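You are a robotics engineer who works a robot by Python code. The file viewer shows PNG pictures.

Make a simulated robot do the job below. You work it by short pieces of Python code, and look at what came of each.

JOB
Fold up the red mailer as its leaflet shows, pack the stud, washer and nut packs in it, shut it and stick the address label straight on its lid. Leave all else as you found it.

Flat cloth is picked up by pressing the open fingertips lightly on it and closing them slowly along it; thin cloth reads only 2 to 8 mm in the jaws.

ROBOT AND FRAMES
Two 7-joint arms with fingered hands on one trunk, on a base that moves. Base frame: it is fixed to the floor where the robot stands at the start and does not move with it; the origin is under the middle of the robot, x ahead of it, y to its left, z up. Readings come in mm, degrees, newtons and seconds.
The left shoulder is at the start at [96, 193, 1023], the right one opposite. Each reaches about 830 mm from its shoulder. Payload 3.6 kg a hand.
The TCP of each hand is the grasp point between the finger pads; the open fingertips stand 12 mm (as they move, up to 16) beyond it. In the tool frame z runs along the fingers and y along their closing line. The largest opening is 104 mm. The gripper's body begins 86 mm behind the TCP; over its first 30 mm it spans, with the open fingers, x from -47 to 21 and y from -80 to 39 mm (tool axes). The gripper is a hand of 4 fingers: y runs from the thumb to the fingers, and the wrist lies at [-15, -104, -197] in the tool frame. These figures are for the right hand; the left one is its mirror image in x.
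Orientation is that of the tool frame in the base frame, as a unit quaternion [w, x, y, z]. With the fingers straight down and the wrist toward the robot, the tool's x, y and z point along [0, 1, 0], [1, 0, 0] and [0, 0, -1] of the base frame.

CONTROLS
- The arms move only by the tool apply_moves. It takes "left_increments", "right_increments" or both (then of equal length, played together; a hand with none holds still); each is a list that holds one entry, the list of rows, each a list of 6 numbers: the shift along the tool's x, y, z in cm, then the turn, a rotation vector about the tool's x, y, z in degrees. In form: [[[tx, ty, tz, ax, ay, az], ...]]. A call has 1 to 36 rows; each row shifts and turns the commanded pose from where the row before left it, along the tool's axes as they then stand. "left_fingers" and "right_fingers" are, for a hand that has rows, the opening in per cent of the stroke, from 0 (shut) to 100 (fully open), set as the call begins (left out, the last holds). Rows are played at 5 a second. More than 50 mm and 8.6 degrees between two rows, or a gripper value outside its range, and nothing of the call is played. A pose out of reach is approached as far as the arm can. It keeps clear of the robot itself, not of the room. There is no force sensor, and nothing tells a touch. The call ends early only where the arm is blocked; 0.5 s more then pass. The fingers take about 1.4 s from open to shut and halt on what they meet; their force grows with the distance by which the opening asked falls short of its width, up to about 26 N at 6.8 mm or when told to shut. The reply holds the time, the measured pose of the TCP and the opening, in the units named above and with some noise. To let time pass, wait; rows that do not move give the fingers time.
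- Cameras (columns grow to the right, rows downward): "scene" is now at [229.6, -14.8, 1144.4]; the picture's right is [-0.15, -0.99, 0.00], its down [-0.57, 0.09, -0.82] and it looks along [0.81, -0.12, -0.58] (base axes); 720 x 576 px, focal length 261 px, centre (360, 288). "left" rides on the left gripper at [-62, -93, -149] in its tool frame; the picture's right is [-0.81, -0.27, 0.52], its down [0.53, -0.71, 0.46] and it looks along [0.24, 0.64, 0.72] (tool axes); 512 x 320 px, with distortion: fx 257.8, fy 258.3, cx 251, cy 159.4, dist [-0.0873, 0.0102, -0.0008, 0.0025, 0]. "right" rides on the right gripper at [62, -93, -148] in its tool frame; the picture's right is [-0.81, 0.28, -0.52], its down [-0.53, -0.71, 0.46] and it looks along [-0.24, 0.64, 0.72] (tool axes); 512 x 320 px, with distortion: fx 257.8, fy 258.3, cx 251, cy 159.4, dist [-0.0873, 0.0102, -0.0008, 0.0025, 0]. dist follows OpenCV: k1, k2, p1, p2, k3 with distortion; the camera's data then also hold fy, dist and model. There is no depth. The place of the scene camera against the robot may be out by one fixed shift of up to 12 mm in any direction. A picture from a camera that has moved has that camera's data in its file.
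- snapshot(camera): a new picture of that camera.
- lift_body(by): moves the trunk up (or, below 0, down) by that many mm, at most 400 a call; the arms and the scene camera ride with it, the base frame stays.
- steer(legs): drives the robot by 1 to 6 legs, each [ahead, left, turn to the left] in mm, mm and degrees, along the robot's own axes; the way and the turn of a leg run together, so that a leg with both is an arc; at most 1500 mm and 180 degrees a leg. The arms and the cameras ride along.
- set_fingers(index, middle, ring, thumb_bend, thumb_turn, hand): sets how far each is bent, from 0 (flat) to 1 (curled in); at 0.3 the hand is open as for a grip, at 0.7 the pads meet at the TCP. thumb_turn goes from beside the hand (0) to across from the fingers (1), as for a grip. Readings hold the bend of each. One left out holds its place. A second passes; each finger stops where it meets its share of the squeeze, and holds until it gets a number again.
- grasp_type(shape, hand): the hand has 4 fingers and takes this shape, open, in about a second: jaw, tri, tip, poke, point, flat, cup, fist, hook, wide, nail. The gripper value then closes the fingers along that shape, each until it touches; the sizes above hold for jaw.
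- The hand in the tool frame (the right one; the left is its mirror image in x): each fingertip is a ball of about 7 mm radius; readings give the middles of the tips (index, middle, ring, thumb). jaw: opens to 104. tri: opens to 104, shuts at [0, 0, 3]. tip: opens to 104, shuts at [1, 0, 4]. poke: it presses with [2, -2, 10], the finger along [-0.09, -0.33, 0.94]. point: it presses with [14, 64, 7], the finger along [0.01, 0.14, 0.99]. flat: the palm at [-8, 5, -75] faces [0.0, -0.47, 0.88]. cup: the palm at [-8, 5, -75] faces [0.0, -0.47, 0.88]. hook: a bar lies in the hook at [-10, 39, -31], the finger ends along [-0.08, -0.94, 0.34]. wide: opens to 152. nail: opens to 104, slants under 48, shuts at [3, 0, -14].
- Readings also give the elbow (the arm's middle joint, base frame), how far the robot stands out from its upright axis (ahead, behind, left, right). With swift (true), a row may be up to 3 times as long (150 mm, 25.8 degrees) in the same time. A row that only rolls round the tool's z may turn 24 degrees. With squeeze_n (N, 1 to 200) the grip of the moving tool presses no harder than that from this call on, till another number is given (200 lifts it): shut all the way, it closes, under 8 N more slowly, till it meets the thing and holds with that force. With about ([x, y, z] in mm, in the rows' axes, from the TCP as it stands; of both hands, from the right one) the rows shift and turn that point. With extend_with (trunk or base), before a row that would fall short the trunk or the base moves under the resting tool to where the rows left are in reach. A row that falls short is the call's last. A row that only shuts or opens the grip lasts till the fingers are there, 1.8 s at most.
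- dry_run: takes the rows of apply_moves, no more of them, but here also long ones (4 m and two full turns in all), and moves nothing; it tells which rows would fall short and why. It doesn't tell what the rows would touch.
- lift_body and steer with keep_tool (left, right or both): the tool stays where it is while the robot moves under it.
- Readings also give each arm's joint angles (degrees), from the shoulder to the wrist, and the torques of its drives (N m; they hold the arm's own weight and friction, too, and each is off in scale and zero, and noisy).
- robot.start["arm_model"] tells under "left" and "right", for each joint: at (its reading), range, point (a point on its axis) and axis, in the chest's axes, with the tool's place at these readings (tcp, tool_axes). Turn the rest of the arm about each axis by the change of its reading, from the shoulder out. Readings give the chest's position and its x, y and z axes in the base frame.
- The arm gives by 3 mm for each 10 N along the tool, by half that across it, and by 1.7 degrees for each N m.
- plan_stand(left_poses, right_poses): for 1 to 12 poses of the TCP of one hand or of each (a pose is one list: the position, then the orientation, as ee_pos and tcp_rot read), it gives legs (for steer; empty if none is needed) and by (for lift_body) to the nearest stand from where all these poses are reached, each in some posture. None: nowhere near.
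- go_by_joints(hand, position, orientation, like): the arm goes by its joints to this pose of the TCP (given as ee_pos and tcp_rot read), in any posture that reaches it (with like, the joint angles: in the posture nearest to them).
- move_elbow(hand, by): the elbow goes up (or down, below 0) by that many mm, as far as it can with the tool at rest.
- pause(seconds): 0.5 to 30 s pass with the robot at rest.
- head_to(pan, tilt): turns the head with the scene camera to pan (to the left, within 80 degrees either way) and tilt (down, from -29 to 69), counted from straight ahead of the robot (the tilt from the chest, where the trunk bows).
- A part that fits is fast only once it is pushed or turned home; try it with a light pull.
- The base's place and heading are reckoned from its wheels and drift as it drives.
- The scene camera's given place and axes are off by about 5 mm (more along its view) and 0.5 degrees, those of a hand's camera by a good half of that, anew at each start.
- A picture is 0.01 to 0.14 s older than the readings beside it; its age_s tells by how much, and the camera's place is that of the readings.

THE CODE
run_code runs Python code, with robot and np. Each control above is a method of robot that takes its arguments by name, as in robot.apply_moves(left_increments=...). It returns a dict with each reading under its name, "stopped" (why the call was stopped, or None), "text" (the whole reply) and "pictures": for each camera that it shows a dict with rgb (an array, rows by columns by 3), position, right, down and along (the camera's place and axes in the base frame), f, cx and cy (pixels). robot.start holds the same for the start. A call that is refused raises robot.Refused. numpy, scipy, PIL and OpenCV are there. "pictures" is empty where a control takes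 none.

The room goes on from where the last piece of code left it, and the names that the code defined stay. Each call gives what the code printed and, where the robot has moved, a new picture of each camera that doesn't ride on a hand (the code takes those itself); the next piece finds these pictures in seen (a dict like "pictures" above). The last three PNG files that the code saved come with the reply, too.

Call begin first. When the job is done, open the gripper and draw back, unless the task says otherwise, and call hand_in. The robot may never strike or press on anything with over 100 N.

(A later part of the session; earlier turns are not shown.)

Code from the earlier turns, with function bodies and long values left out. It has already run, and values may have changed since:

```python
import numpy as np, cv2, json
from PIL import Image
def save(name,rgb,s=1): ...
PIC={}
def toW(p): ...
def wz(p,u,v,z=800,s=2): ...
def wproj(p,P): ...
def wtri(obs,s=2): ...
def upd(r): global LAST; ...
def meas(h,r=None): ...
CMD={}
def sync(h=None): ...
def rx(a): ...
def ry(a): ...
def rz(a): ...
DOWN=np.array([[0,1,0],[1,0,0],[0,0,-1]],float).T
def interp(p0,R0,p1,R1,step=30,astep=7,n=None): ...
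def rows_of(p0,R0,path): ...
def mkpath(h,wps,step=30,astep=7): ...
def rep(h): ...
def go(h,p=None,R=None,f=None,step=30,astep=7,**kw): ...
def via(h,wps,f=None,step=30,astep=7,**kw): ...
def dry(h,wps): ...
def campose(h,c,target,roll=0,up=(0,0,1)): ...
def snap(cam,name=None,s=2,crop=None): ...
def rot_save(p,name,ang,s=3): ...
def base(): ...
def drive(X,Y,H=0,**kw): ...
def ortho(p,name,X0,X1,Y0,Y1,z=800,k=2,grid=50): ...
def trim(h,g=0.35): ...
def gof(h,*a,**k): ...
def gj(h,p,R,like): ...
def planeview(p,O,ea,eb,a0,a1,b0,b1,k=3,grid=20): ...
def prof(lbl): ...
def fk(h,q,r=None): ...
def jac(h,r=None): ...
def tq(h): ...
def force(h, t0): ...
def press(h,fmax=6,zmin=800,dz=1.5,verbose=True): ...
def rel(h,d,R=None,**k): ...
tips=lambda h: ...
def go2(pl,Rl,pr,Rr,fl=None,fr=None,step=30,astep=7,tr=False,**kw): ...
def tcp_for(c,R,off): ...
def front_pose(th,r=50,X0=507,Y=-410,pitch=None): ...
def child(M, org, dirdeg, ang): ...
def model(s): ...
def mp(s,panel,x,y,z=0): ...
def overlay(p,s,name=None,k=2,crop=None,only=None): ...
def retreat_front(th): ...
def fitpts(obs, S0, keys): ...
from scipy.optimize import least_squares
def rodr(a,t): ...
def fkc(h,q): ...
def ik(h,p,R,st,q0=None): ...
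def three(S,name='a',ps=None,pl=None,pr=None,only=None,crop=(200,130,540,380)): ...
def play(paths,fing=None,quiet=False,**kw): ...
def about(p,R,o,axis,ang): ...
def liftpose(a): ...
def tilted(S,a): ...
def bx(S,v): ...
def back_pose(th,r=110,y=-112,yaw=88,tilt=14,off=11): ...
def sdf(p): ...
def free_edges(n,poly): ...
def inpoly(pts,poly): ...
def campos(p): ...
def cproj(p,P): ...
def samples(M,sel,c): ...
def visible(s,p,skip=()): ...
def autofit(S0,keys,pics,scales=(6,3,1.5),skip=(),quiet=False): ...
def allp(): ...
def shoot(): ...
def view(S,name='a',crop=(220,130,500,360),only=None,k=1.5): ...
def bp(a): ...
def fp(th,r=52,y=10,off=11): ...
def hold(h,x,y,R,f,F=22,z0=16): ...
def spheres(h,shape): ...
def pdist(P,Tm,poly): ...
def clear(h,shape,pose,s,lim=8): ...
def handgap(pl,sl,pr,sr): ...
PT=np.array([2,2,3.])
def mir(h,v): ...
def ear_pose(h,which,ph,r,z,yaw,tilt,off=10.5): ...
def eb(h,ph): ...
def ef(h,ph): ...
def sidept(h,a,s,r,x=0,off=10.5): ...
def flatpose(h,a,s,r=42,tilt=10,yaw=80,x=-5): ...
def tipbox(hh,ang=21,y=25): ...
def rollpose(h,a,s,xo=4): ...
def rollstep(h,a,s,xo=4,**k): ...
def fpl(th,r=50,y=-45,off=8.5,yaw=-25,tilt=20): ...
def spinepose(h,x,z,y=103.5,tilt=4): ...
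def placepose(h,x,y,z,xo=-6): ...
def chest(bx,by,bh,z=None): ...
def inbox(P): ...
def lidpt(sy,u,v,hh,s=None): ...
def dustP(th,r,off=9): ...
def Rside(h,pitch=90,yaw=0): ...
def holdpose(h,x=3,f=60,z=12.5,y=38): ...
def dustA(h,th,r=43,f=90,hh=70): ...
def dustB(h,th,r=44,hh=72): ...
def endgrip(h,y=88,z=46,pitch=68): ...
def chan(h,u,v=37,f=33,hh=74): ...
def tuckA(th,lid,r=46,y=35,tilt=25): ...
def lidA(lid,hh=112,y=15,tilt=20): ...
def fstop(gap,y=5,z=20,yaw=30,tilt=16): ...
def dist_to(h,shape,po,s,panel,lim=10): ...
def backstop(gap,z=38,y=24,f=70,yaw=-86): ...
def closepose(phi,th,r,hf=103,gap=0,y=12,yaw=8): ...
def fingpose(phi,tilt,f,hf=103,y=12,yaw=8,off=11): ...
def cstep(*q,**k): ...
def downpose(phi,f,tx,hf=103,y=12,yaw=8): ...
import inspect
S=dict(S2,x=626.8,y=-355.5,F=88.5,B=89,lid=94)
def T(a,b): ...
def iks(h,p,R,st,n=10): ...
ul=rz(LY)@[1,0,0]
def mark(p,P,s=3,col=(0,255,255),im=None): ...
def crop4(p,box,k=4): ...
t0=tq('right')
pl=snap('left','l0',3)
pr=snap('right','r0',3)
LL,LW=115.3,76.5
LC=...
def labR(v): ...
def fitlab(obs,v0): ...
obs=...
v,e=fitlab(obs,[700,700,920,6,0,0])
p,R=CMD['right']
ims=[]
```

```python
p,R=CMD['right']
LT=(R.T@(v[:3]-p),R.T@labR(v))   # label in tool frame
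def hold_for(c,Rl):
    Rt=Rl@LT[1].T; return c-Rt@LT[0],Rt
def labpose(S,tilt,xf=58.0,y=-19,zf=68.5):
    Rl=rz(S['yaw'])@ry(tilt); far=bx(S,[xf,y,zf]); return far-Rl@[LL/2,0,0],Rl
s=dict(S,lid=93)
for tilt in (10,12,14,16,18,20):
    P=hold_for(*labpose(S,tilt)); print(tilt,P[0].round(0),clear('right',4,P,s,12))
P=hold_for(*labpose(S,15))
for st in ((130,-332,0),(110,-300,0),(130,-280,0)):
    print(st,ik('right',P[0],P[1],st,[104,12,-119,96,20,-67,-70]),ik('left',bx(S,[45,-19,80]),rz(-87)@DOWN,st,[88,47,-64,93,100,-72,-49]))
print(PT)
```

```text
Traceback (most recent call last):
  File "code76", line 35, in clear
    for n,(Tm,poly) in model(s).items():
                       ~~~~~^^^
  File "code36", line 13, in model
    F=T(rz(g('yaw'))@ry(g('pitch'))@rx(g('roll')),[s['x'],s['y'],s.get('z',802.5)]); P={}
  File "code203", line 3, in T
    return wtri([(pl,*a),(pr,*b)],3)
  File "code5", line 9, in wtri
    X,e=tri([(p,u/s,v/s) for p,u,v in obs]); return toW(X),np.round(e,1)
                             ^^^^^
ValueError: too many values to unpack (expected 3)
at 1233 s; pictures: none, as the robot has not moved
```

```python
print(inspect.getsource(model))
def T(R=np.eye(3),p=(0,0,0)):
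    M=np.eye(4); M[:3,:3]=R; M[:3,3]=p; return M
import linecache
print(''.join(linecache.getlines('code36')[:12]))
```

```text
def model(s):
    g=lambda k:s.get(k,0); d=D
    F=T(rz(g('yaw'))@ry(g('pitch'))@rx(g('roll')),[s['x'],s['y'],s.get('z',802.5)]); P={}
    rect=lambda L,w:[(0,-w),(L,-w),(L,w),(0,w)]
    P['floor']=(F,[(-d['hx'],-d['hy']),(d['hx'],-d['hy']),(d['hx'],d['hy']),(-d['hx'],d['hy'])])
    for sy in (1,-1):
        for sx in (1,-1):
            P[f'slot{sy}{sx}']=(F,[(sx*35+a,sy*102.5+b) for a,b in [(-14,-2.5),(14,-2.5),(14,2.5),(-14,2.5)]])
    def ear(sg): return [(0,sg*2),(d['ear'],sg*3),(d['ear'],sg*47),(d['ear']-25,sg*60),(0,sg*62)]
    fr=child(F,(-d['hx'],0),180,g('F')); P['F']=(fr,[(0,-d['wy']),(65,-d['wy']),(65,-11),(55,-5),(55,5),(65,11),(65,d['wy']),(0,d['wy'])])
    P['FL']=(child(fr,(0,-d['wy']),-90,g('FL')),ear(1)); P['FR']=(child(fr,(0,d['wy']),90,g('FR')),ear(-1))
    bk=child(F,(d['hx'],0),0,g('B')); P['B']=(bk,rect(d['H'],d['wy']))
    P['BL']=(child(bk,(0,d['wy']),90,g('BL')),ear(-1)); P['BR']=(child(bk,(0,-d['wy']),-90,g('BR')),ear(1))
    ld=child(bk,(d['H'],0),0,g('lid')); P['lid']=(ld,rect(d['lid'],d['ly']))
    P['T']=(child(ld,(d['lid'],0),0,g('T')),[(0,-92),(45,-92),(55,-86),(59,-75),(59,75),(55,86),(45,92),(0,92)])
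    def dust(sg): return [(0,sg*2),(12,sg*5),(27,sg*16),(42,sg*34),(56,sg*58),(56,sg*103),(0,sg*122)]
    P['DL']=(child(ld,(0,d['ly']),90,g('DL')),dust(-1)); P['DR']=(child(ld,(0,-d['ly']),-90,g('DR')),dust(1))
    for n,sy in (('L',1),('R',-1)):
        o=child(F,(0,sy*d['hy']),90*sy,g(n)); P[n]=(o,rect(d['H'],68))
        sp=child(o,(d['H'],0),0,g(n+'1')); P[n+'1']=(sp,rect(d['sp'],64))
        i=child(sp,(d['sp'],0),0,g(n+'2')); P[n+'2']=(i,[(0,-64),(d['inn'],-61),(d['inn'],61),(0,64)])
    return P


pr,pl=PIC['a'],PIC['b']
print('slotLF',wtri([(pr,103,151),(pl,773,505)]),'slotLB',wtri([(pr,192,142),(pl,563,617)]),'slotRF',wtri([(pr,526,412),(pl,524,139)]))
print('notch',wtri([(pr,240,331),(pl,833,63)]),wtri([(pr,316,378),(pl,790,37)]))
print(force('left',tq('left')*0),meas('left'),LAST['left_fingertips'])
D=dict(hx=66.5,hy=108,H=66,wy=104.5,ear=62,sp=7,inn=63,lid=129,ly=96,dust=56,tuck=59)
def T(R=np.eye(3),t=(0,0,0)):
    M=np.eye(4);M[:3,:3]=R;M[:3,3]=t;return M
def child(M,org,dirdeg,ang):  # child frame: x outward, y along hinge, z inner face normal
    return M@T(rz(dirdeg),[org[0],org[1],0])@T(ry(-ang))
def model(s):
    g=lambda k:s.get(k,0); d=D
at 1233 s; pictures: none, as the robot has not moved
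```

```python
s=dict(S,lid=93)
for tilt in (10,12,14,16,18,20):
    P=hold_for(*labpose(S,tilt)); print(tilt,P[0].round(0),clear('right',4,P,s,12))
P=hold_for(*labpose(S,15))
for st in ((130,-332,0),(110,-300,0),(130,-280,0)):
    print(st,ik('right',P[0],P[1],st,[104,12,-119,96,20,-67,-70]),ik('left',bx(S,[45,-19,80]),rz(-87)@DOWN,st,[88,47,-64,93,100,-72,-49]))
print(PT)
```

```text
10 [ 578. -376.  887.] {'F': 'm2:-8', 'lid': 'm2:-6', 'T': 'm2:-3'}
12 [ 579. -376.  891.] {'F': 'm2:-5', 'lid': 'm2:-2', 'T': 'm2:1'}
14 [ 579. -376.  895.] {'F': 'm2:-1', 'lid': 'm2:2', 'T': 'm2:4'}
16 [ 580. -376.  899.] {'F': 'm2:4', 'lid': 'm2:7', 'T': 'm2:8'}
18 [ 581. -376.  902.] {'F': 'm2:8', 'lid': 'm2:11'}
20 [ 582. -376.  906.] {}
(130, -332, 0) (array([  83.,   25.,  -94.,  123.,   22., -102.,  -88.]), 0.1) (array([ 83.,  15., -62.,  70.,  81., -68., -46.]), 0.0)
(110, -300, 0) (array([ 86.,  31., -96., 124.,  24., -96., -90.]), 0.0) (array([ 86.,   8., -62.,  58.,  81., -68., -49.]), 0.0)
(130, -280, 0) (array([ 83.,  35., -95., 129.,  21., -98., -90.]), 0.0) (array([ 85.,   7., -63.,  63.,  78., -67., -44.]), 0.0)
[2. 2. 3.]
at 1233 s; pictures: none, as the robot has not moved
```

```python
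b=np.array([base()[0],base()[1],0])
via('left',[(np.array([660,900,970.]),rz(-75)@DOWN),(b+[430,230,960],rz(-88)@DOWN)])
Rl=ry(6); Ph=hold_for(b+[550,-35,945],Rl)
print(dry('right',[Ph])); go('right',*Ph,step=12,astep=3)
drive(130,-335,0)
upd(robot.head_to(pan=0,tilt=55))
shoot(); view(None,'v')
```

```text
left: pos [577.3 922.3 961.1] err [0.3 1.8 1.1] aerr [0.2 0.1 0.2] w 74.0 J [ 81.  69. -59. 106. 109. -72. -58.] t=1234.9
every row is in reach
right fingertips at the last pose, as now bent (base frame): [[250.0, 881.0, 942.0], [242.0, 896.0, 941.0], [233.0, 911.0, 940.0], [248.0, 889.0, 953.0]]
right: pos [647.1 654.2 948. ] err [ 0.8 -0.2  0.1] aerr [-0.1  0.   0.1] w 0.0 J [ 111.   18. -115.  120.   33.  -92.  -70.] t=1236.3
base [ 155.1 -337.1    1. ] None [513.0, 260.0, 546.0, 330.0]
at 1247 s; pictures: scene, v.png
```

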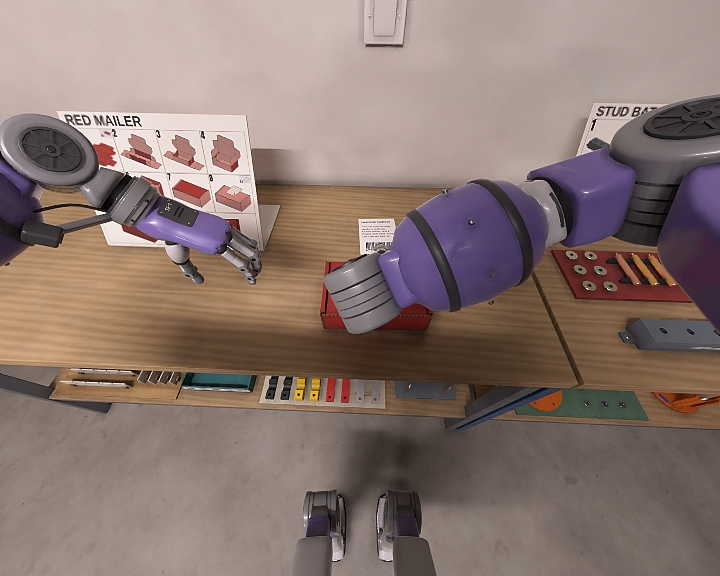

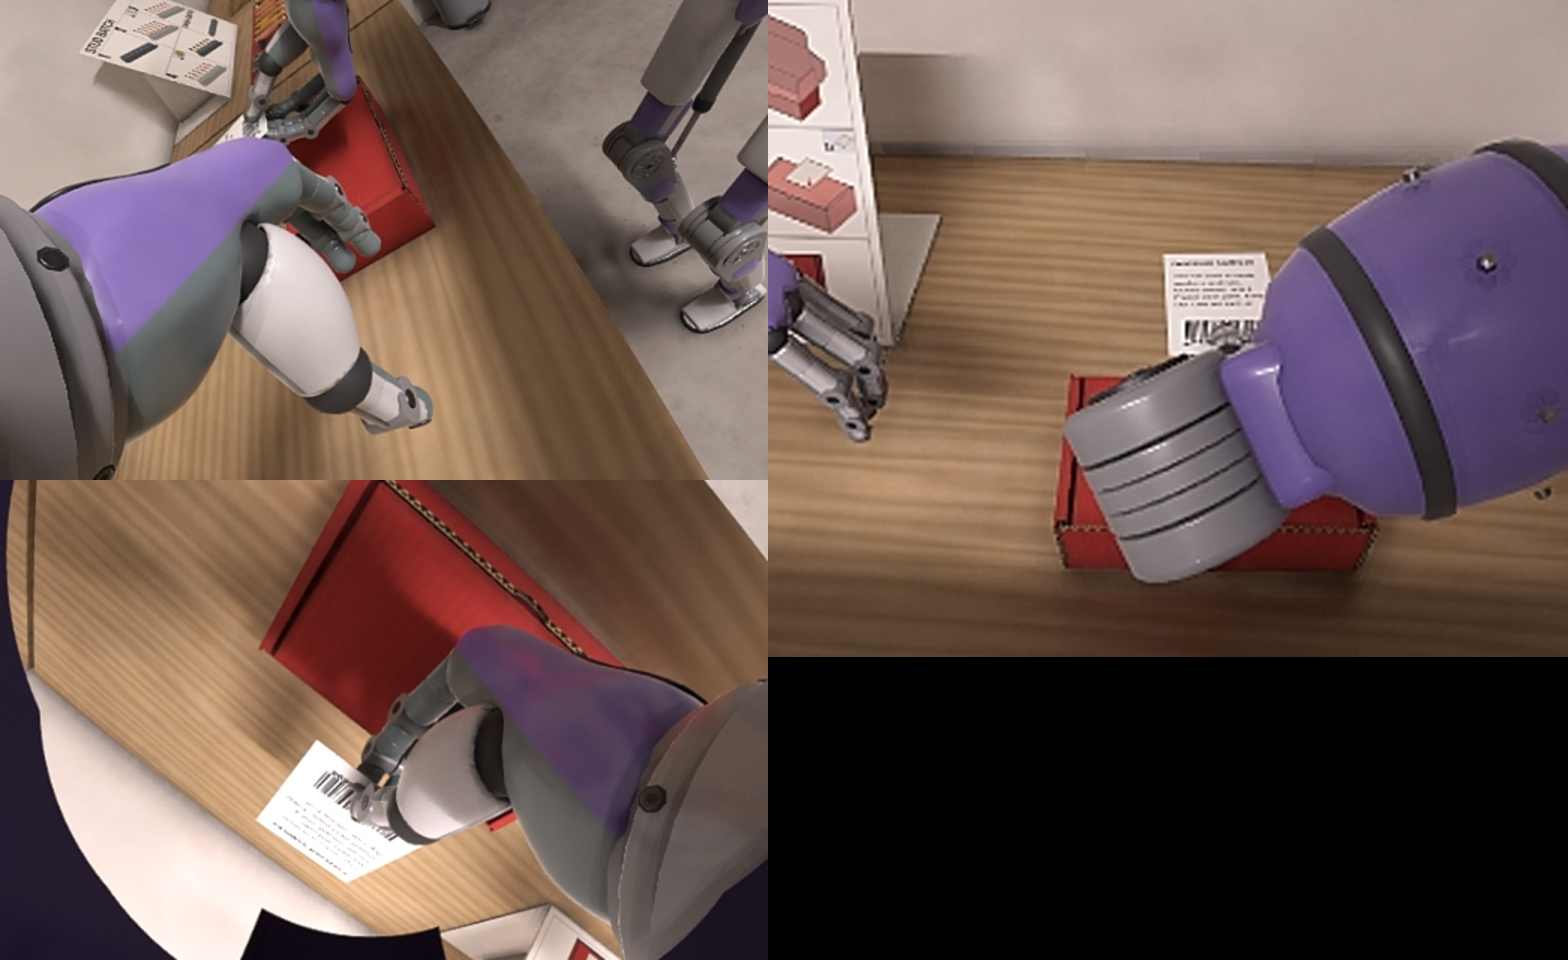

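```python
drive(118,-337,0)
r=upd(robot.move_elbow(hand='right',by=-60)); sync('right'); rep('right')
via('left',[(np.array([660,-200,950.]),rz(-75)@DOWN)])
shoot()
S2=autofit(S,['x','y','yaw'],allp(),scales=(8,4,2))
view(S2,'v',crop=(220,170,500,400))
```

```text
base [ 115.3 -341.8    0.1] None [513.0, 260.0, 546.0, 330.0]
right: pos [ 616.9 -375.3  948.8] err [0. 0. 0.] aerr [0. 0. 0.] w 0.0 J [  98.   22. -101.  120.   25.  -99.  -82.] t=1249.2
left: pos [ 657.2 -196.2  949.9] err [-2.8  3.8 -0.1] aerr [0.4 0.2 0.1] w 74.0 J [ 89.  46. -63.  88.  96. -68. -41.] t=1250.5
{'x': 632.8, 'y': -362.5, 'yaw': 1.1} inliers 84 / 343
at 1251 s; pictures: scene, v.png
```

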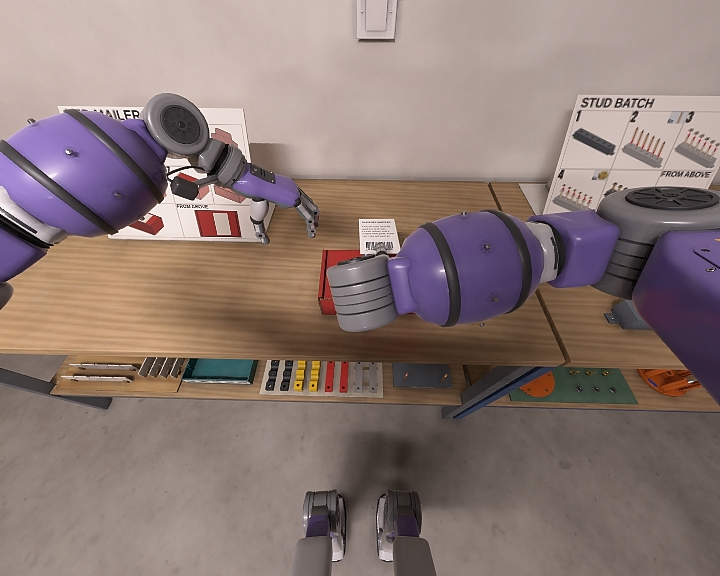

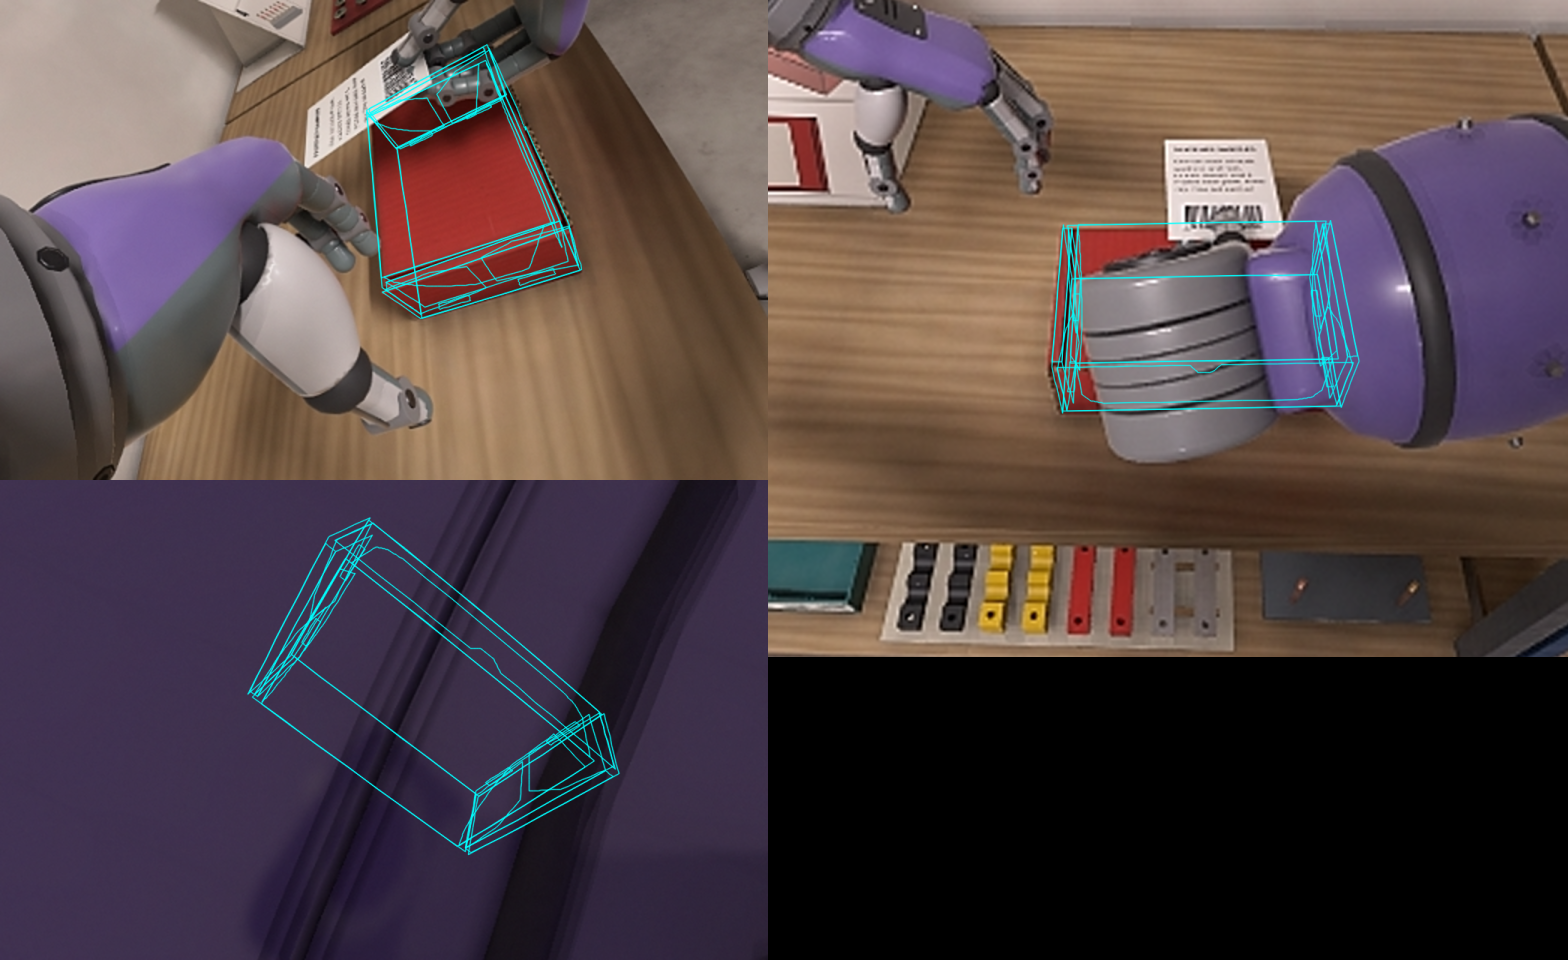

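```python
r=upd(robot.move_elbow(hand='right',by=120)); rep('right'); print(toW(np.array(LAST['right_elbow'])), r['stopped'])
shoot()
S2=autofit(S2,['x','y','yaw'],allp(),scales=(4,2))
view(S2,'v',crop=(220,170,500,400))
```

```text
right: pos [ 614.8 -374.5  948. ] err [-2.1  0.8 -0.8] aerr [ 0.1 -0.2  0. ] w 0.0 J [ 120.   12. -124.  120.   38.  -85.  -60.] t=1251.8
[ 485.6 -575.9 1233.7] None
{'x': 633.1, 'y': -361.3, 'yaw': 1.0} inliers 139 / 342
at 1252 s; pictures: scene, v.png
```

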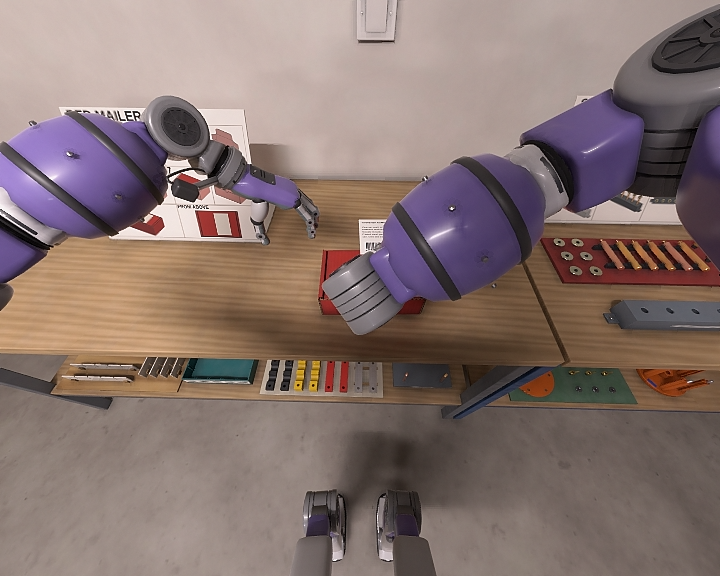

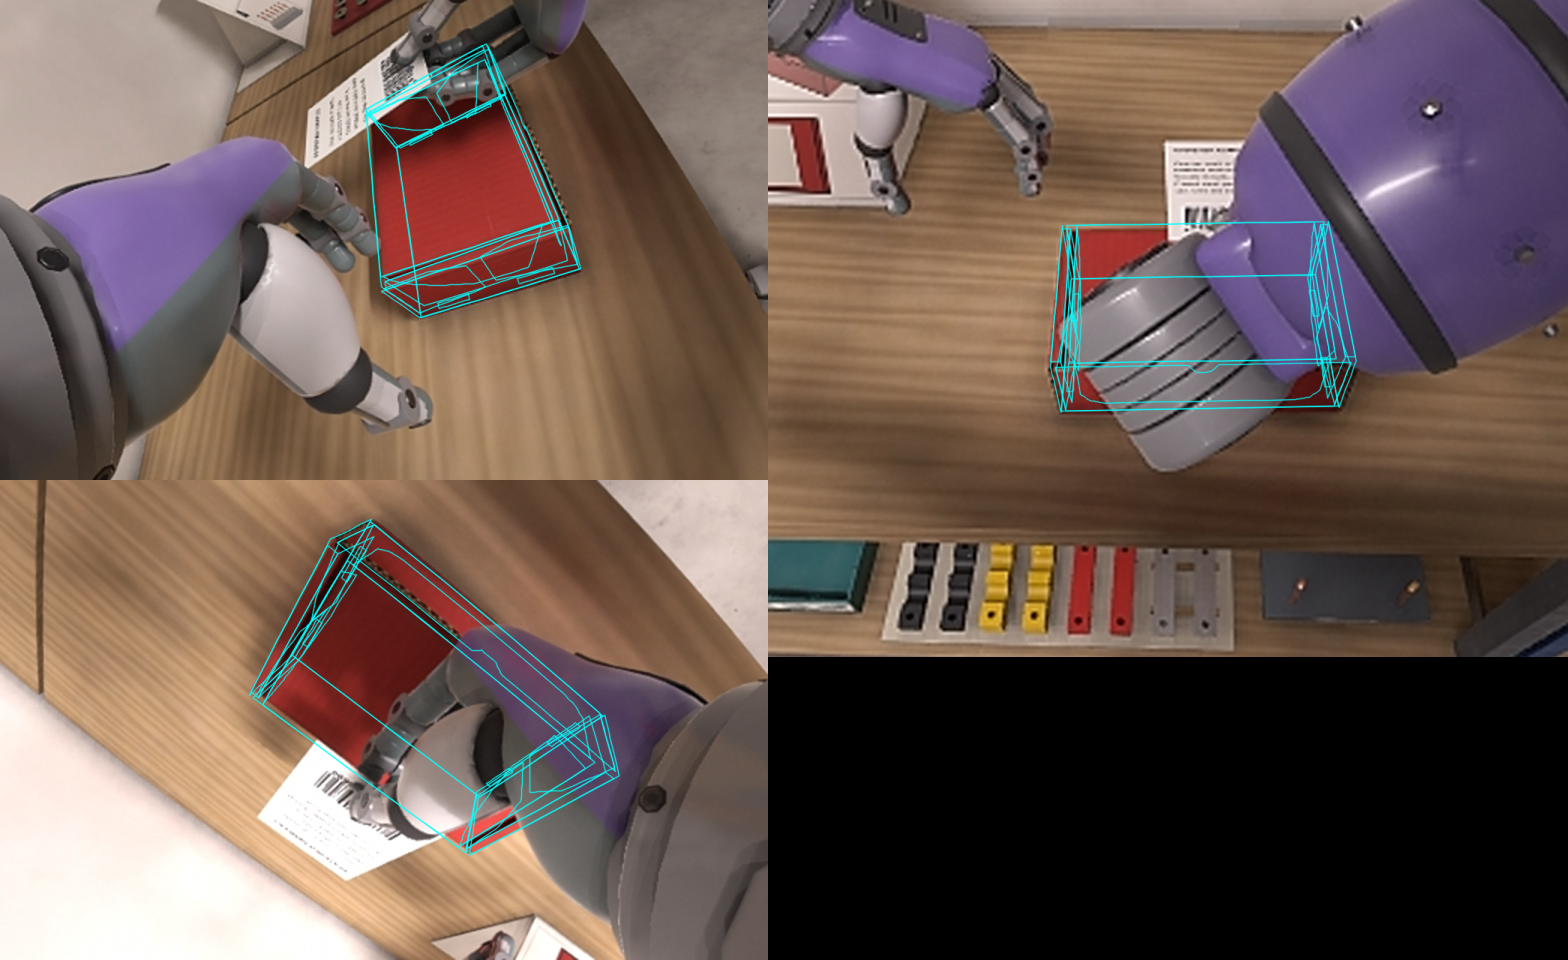

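```python
S=dict(S2,x=S2['x']-1)
P=hold_for(*labpose(S,16,xf=56,zf=69+10))
P1=(P[0]+[5,0,25],P[1])
print(dry('right',[P1,P]))
via('right',[P1,P],step=8,astep=2.5); gof('right',*P)
via('left',[(np.array([690,-262,925.]),rz(-65)@DOWN)],step=15)
upd(robot.pause(seconds=0.6))
shoot(); pl,pr=PIC['pl'],PIC['pr']
def labcorners():
    p,R=CMD['right']; return {k:p+R@(LT[0]+LT[1]@c) for k,c in LC.items()}
def bc(S): return [bx(S,[x,y,z]) for x,y,z in ((68,109.5,67.5),(68,-109.5,67.5),(-69.7,109.5,65),(-69.7,-109.5,65))]
a=mark(pl,list(labcorners().values()),3); a=mark(pl,bc(S),3,(255,255,0),a); Image.fromarray(a).save('l0.png')
a=mark(pr,list(labcorners().values()),3); a=mark(pr,bc(S),3,(255,255,0),a); Image.fromarray(a).save('r0.png')
```

```text
every row is in reach
right fingertips at the last pose, as now bent (base frame): [[699.0, -55.0, 903.0], [691.0, -39.0, 902.0], [682.0, -26.0, 902.0], [699.0, -47.0, 913.0]]
right: pos [ 582.8 -382.2  908.9] err [-0.8 -0.1 -0.1] aerr [-0.   0.  -0.1] w 0.0 J [ 118.   14. -125.  122.   44.  -81.  -62.] t=1254.0
right: pos [ 582.8 -382.3  908.9] err [-0.9 -0.2 -0.1] aerr [ 0.  -0.   0.1] w 0.0 J [ 118.   14. -125.  122.   44.  -81.  -62.] t=1254.3
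left: pos [ 688.2 -260.6  923.1] err [-1.8  1.4 -1.9] aerr [-0.1 -0.1 -0. ] w 74.0 J [ 88.  36. -66.  83.  84. -61. -27.] t=1255.8
at 1256 s; pictures: scene, l0.png, r0.png
```

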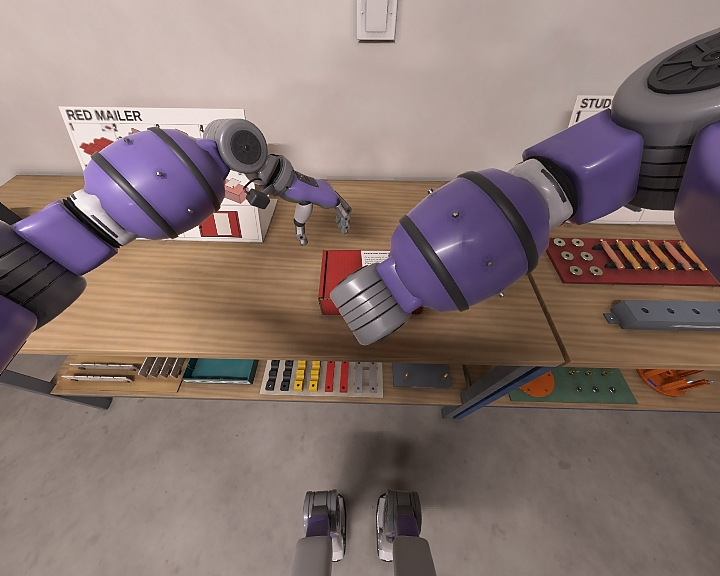

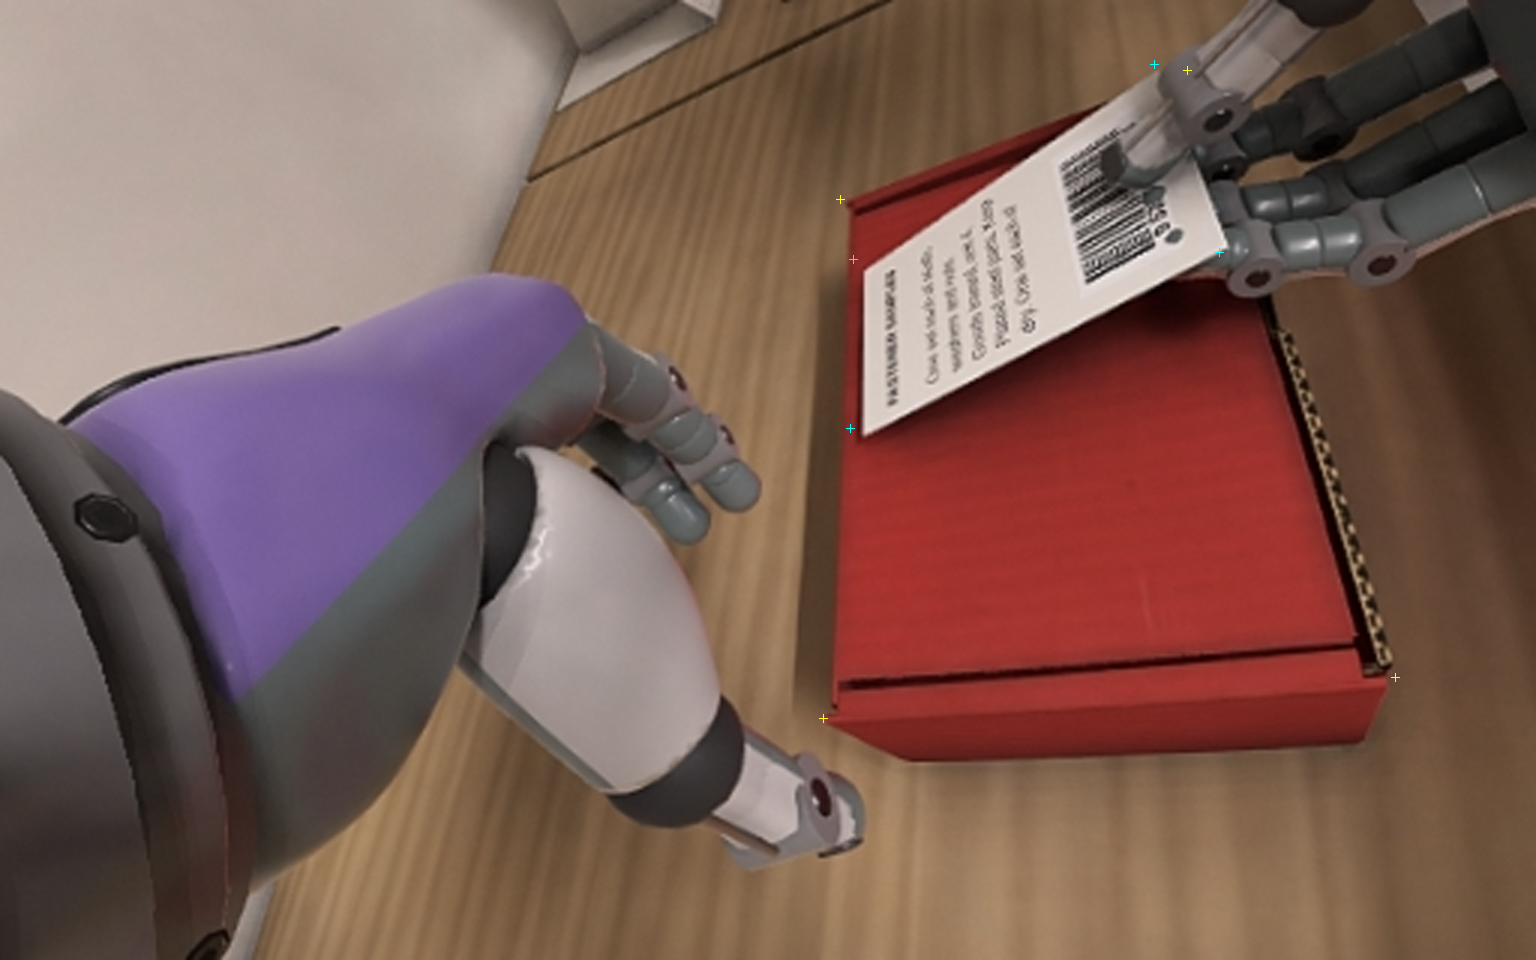

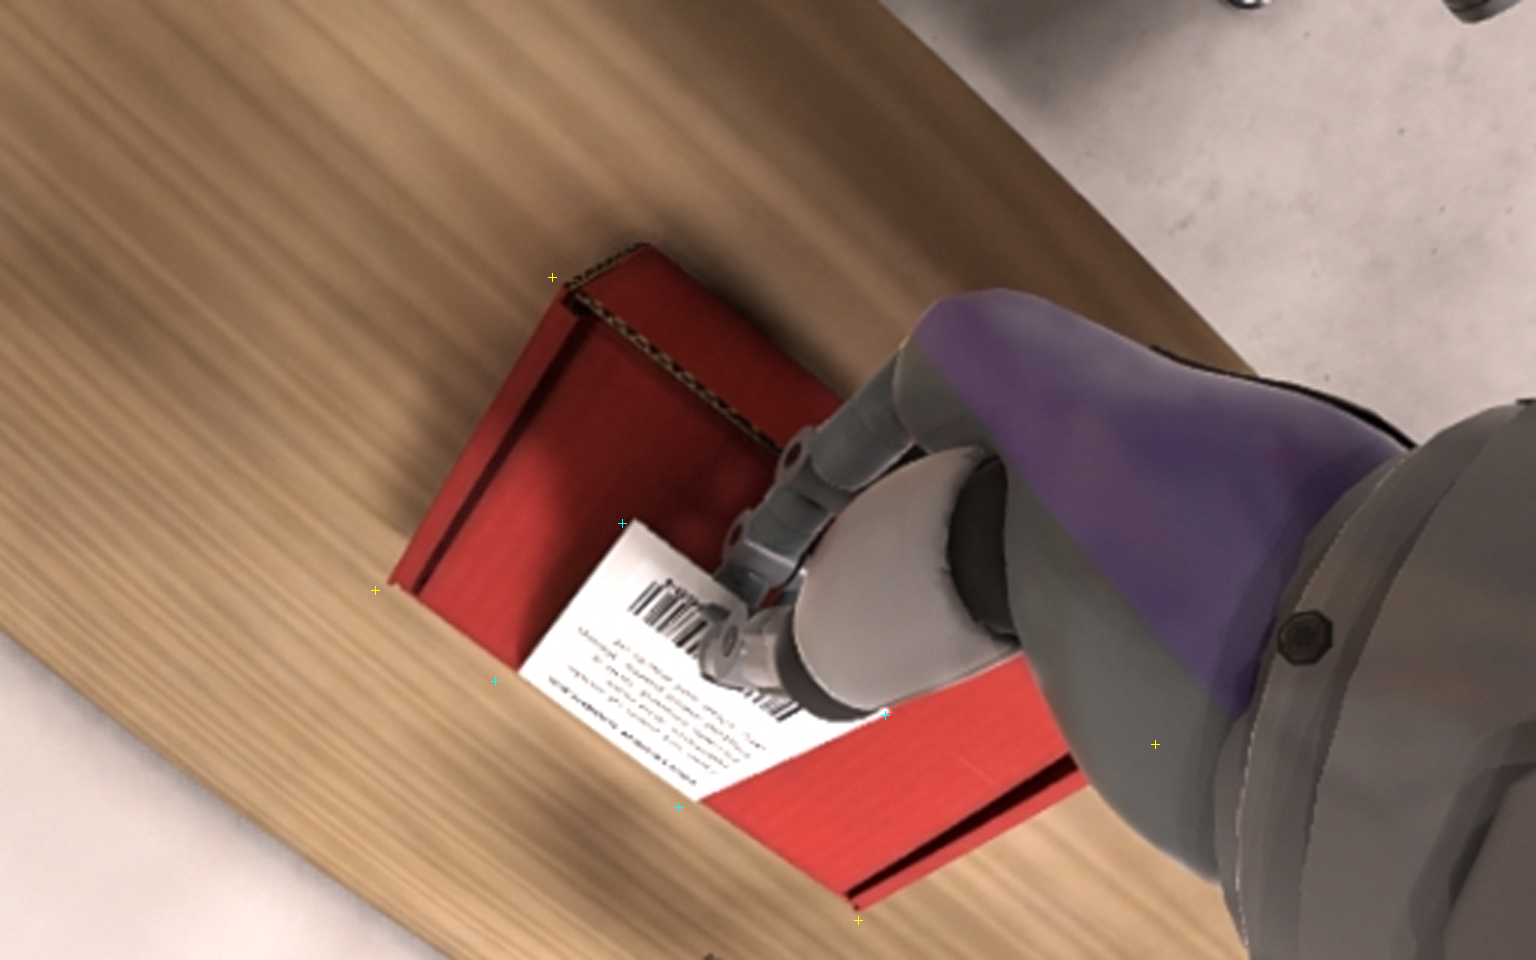

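```python
obs=[(pl,'NL',1228,248,3),(pl,'FL',862,437,3),(pl,'FR',864,271,3),(pr,'NR',635,518,3),(pr,'FR',516,673,3),(pr,'FL',694,802,3),(pr,'NL',890,712,3)]
v,e=fitlab(obs,[630,-380,895,1,16,0]); print(v.round(1),e)
print({k:inbox(v[:3]+labR(v)@c).round(1) for k,c in LC.items()})
for n,a,b_ in (('lidBL',(840,682),(847,895)),('lidBR',(857,214),(422,597)),('wallBL',(828,717),(857,911)),('wallBR',(847,205),(389,584)),('FL',(862,437),(694,802)),('FR',(864,271),(516,673))):
    X,e=wtri([(pl,*a),(pr,*b_)],3); print(n,inbox(X).round(1),e)
a=ortho(pl,None,550,720,-480,-240,z=869,k=4,grid=20); b_=ortho(pr,None,550,720,-480,-240,z=869,k=4,grid=20)
Image.fromarray(a).save('oa.png'); Image.fromarray(b_).save('ob.png'); print(S['x'],S['y'],S['yaw'])
```

```text
[ 630.5 -378.3  894.9    2.3   17.6    2.4] [ 0.3  0.5  0.1  0.3  0.3  0.7 -1.1 -0.7 -0.8 -0.2 -0.4  0.2  0.9  0.7]
{'NL': array([-57.2,  20. , 111.4]), 'NR': array([-56.4, -56.5, 108.3]), 'FL': array([52.6, 22.5, 76.4]), 'FR': array([ 53.4, -53.9,  73.4])}
lidBL [63.5 98.8 64.8] [0.7 0.7]
lidBR [ 59.  -95.1  66.9] [1.3 1.3]
wallBL [ 68.1 108.4  64.2] [0. 0.]
wallBR [  65.6 -107.4   64.4] [0.6 0.6]
FL [52.3 22.5 76.6] [0.4 0.4]
FR [ 52.8 -53.5  74.3] [0.7 0.7]
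632.1 -361.3 1.0
at 1256 s; pictures: oa.png, ob.png
```

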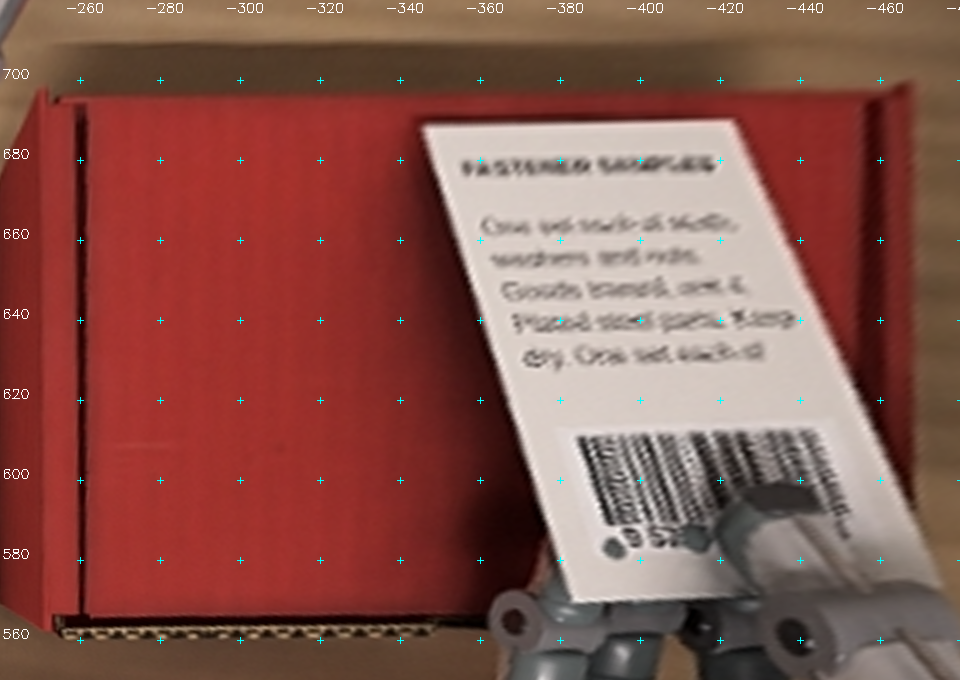

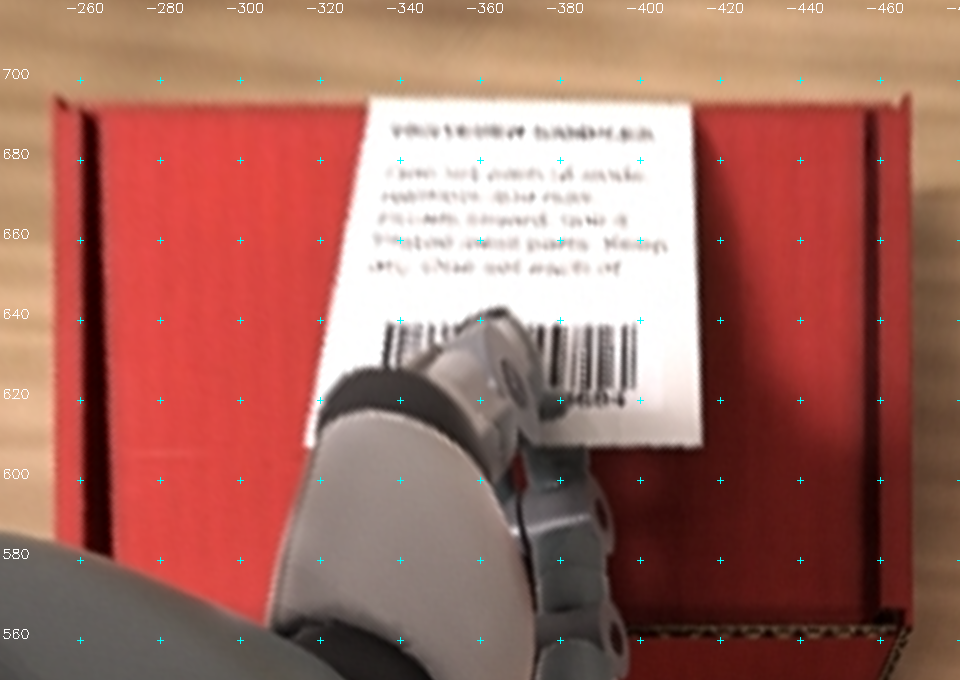

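```python
S.update(x=630.7,y=-360.5,yaw=0.3)
p,R=CMD['right']; vv=v.copy(); vv[3]-=0.3
LT=(R.T@(vv[:3]-p),R.T@labR(vv))
P=hold_for(*labpose(S,16,xf=57,y=-18.5,zf=66+3))
print(P[0]-p, clear('right',4,P,dict(S,lid=93),12))
gof('right',*P,step=3,astep=1)
upd(robot.pause(seconds=0.6))
def look(tag=''):
    global pl,pr
    pl=snap('left'); pr=snap('right')
    a=ortho(pl,None,550,720,-480,-240,z=868.5,k=3.3,grid=20); b_=ortho(pr,None,550,720,-480,-240,z=868.5,k=3.3,grid=20)
    Image.fromarray(np.hstack([a,b_])).save('o'+tag+'.png')
look(); save('l0.png',pl['rgb'],3)
```

```text
[ 1.4  0.7 -8.8] {'F': 'm2:4', 'lid': 'm2:7', 'T': 'm2:8'}
right: pos [ 583.8 -380.9  900.2] err [-1.   0.6 -0. ] aerr [ 0.2 -0.  -0.1] w 0.0 J [ 114.   13. -123.  119.   42.  -86.  -63.] t=1257.3
at 1258 s; pictures: scene, o.png, l0.png
```

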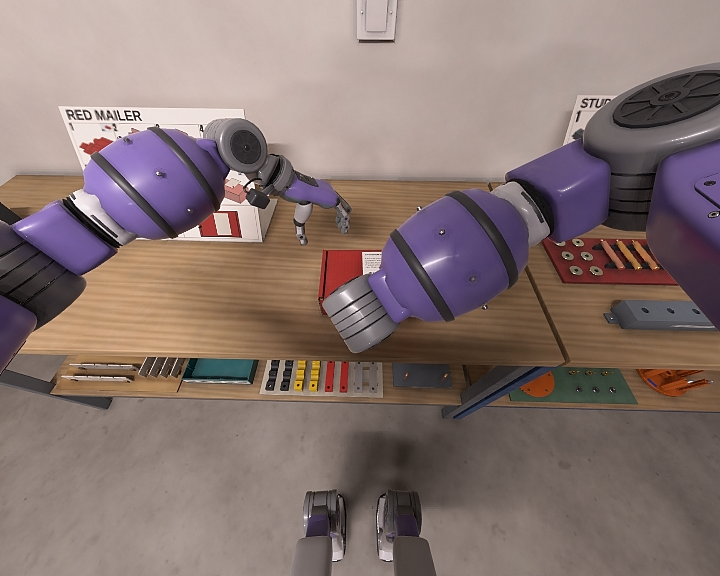

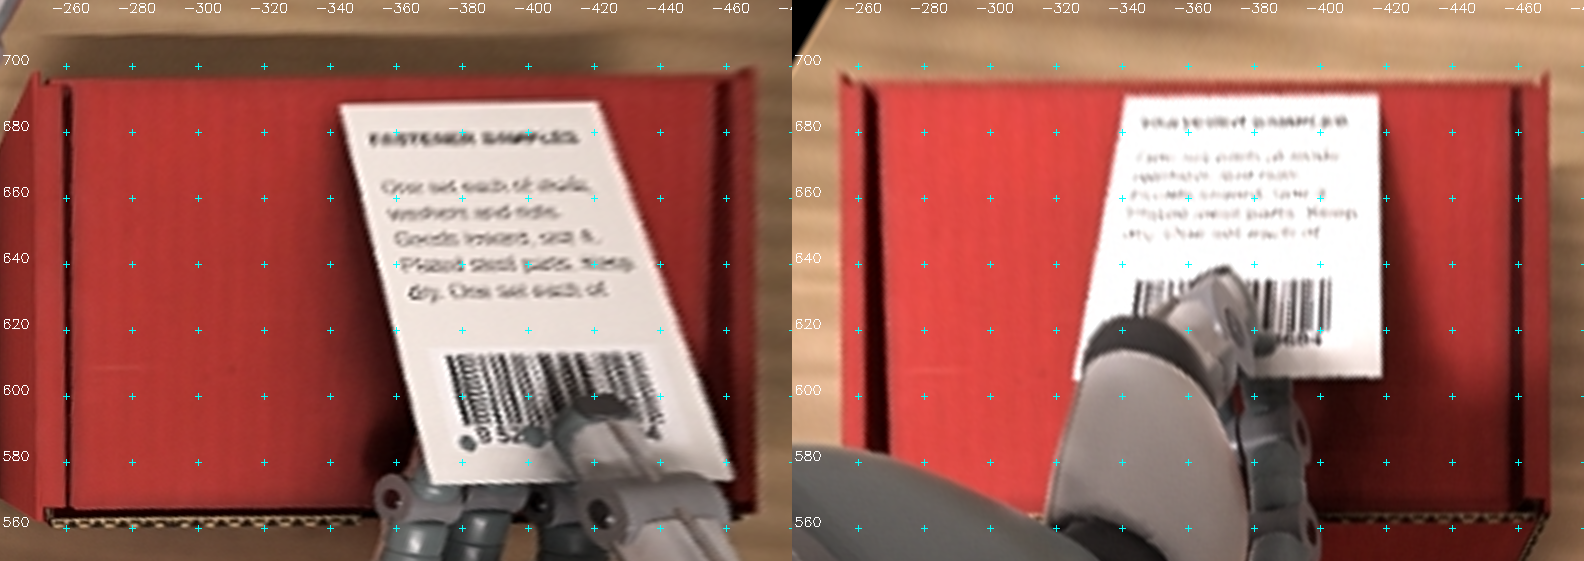

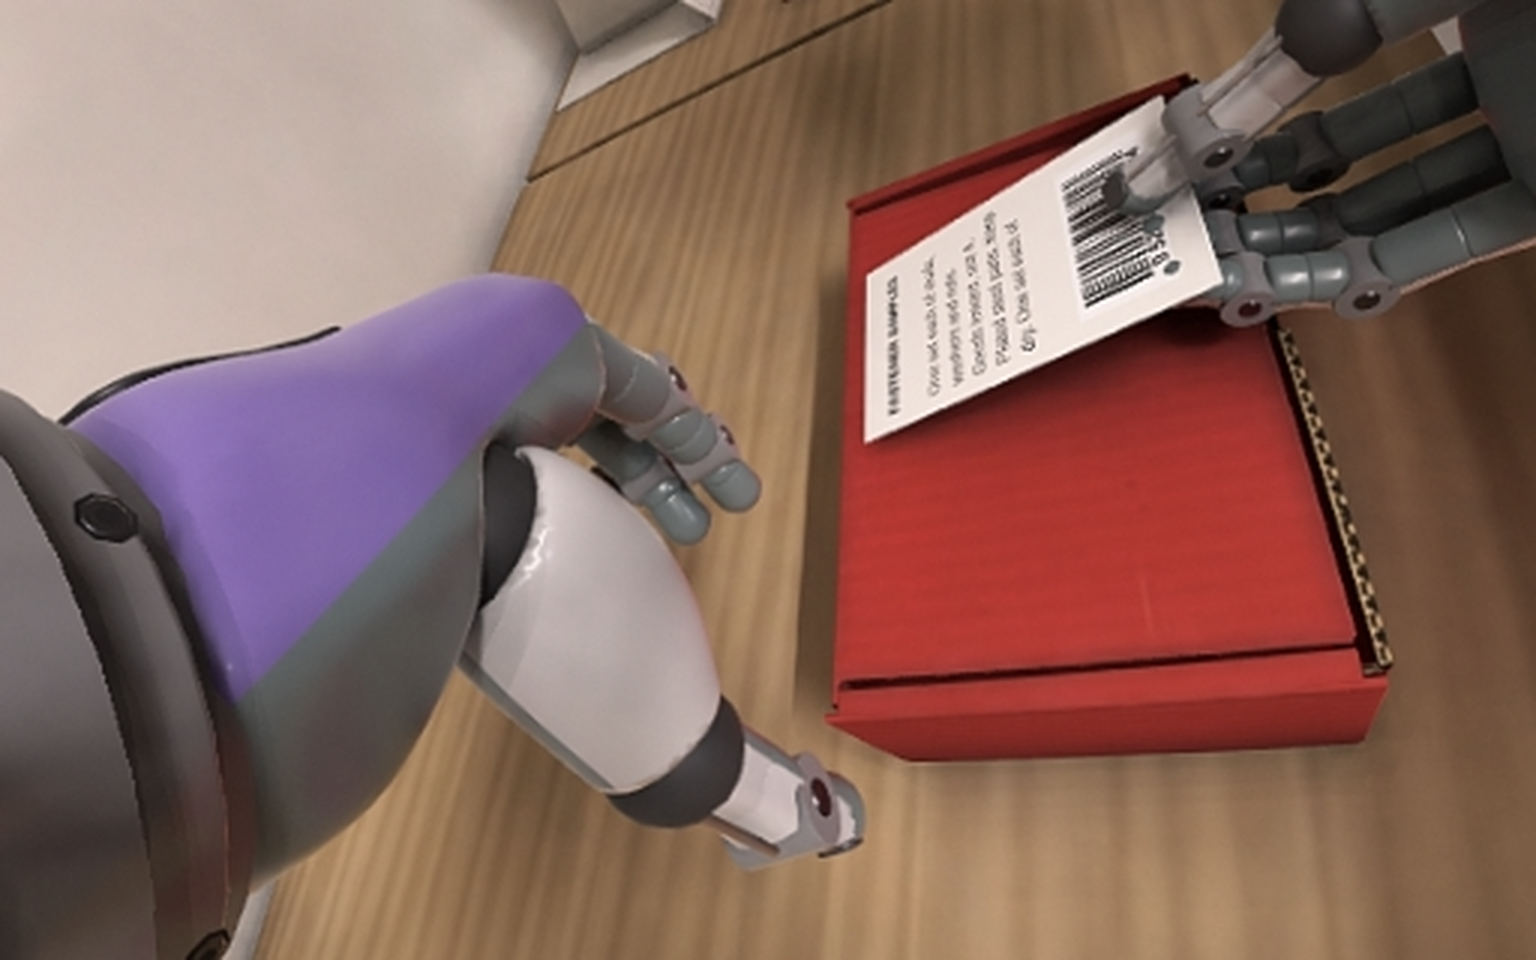

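```python
p,R=CMD['right']
gof('right',p+[0.5,0,-1],ry(1.5)@R,step=3,astep=1)
upd(robot.pause(seconds=0.5)); look('1')
print(LAST['right_bend'],LAST['right_fingertips'])
```

```text
right: pos [ 584.  -381.4  898.9] err [-0.9 -0.1 -0.3] aerr [ 0.  -0.3 -0.2] w 0.0 J [ 114.   13. -123.  119.   43.  -85.  -64.] t=1258.5
[0.7, 0.71, 0.71, 0.7, 1.0] [[5.7, 6.3, 3.5], [-10.4, 4.2, 2.7], [-28.2, 1.2, 1.0], [-0.3, -5.9, 2.9]]
at 1259 s; pictures: scene, o1.png
```

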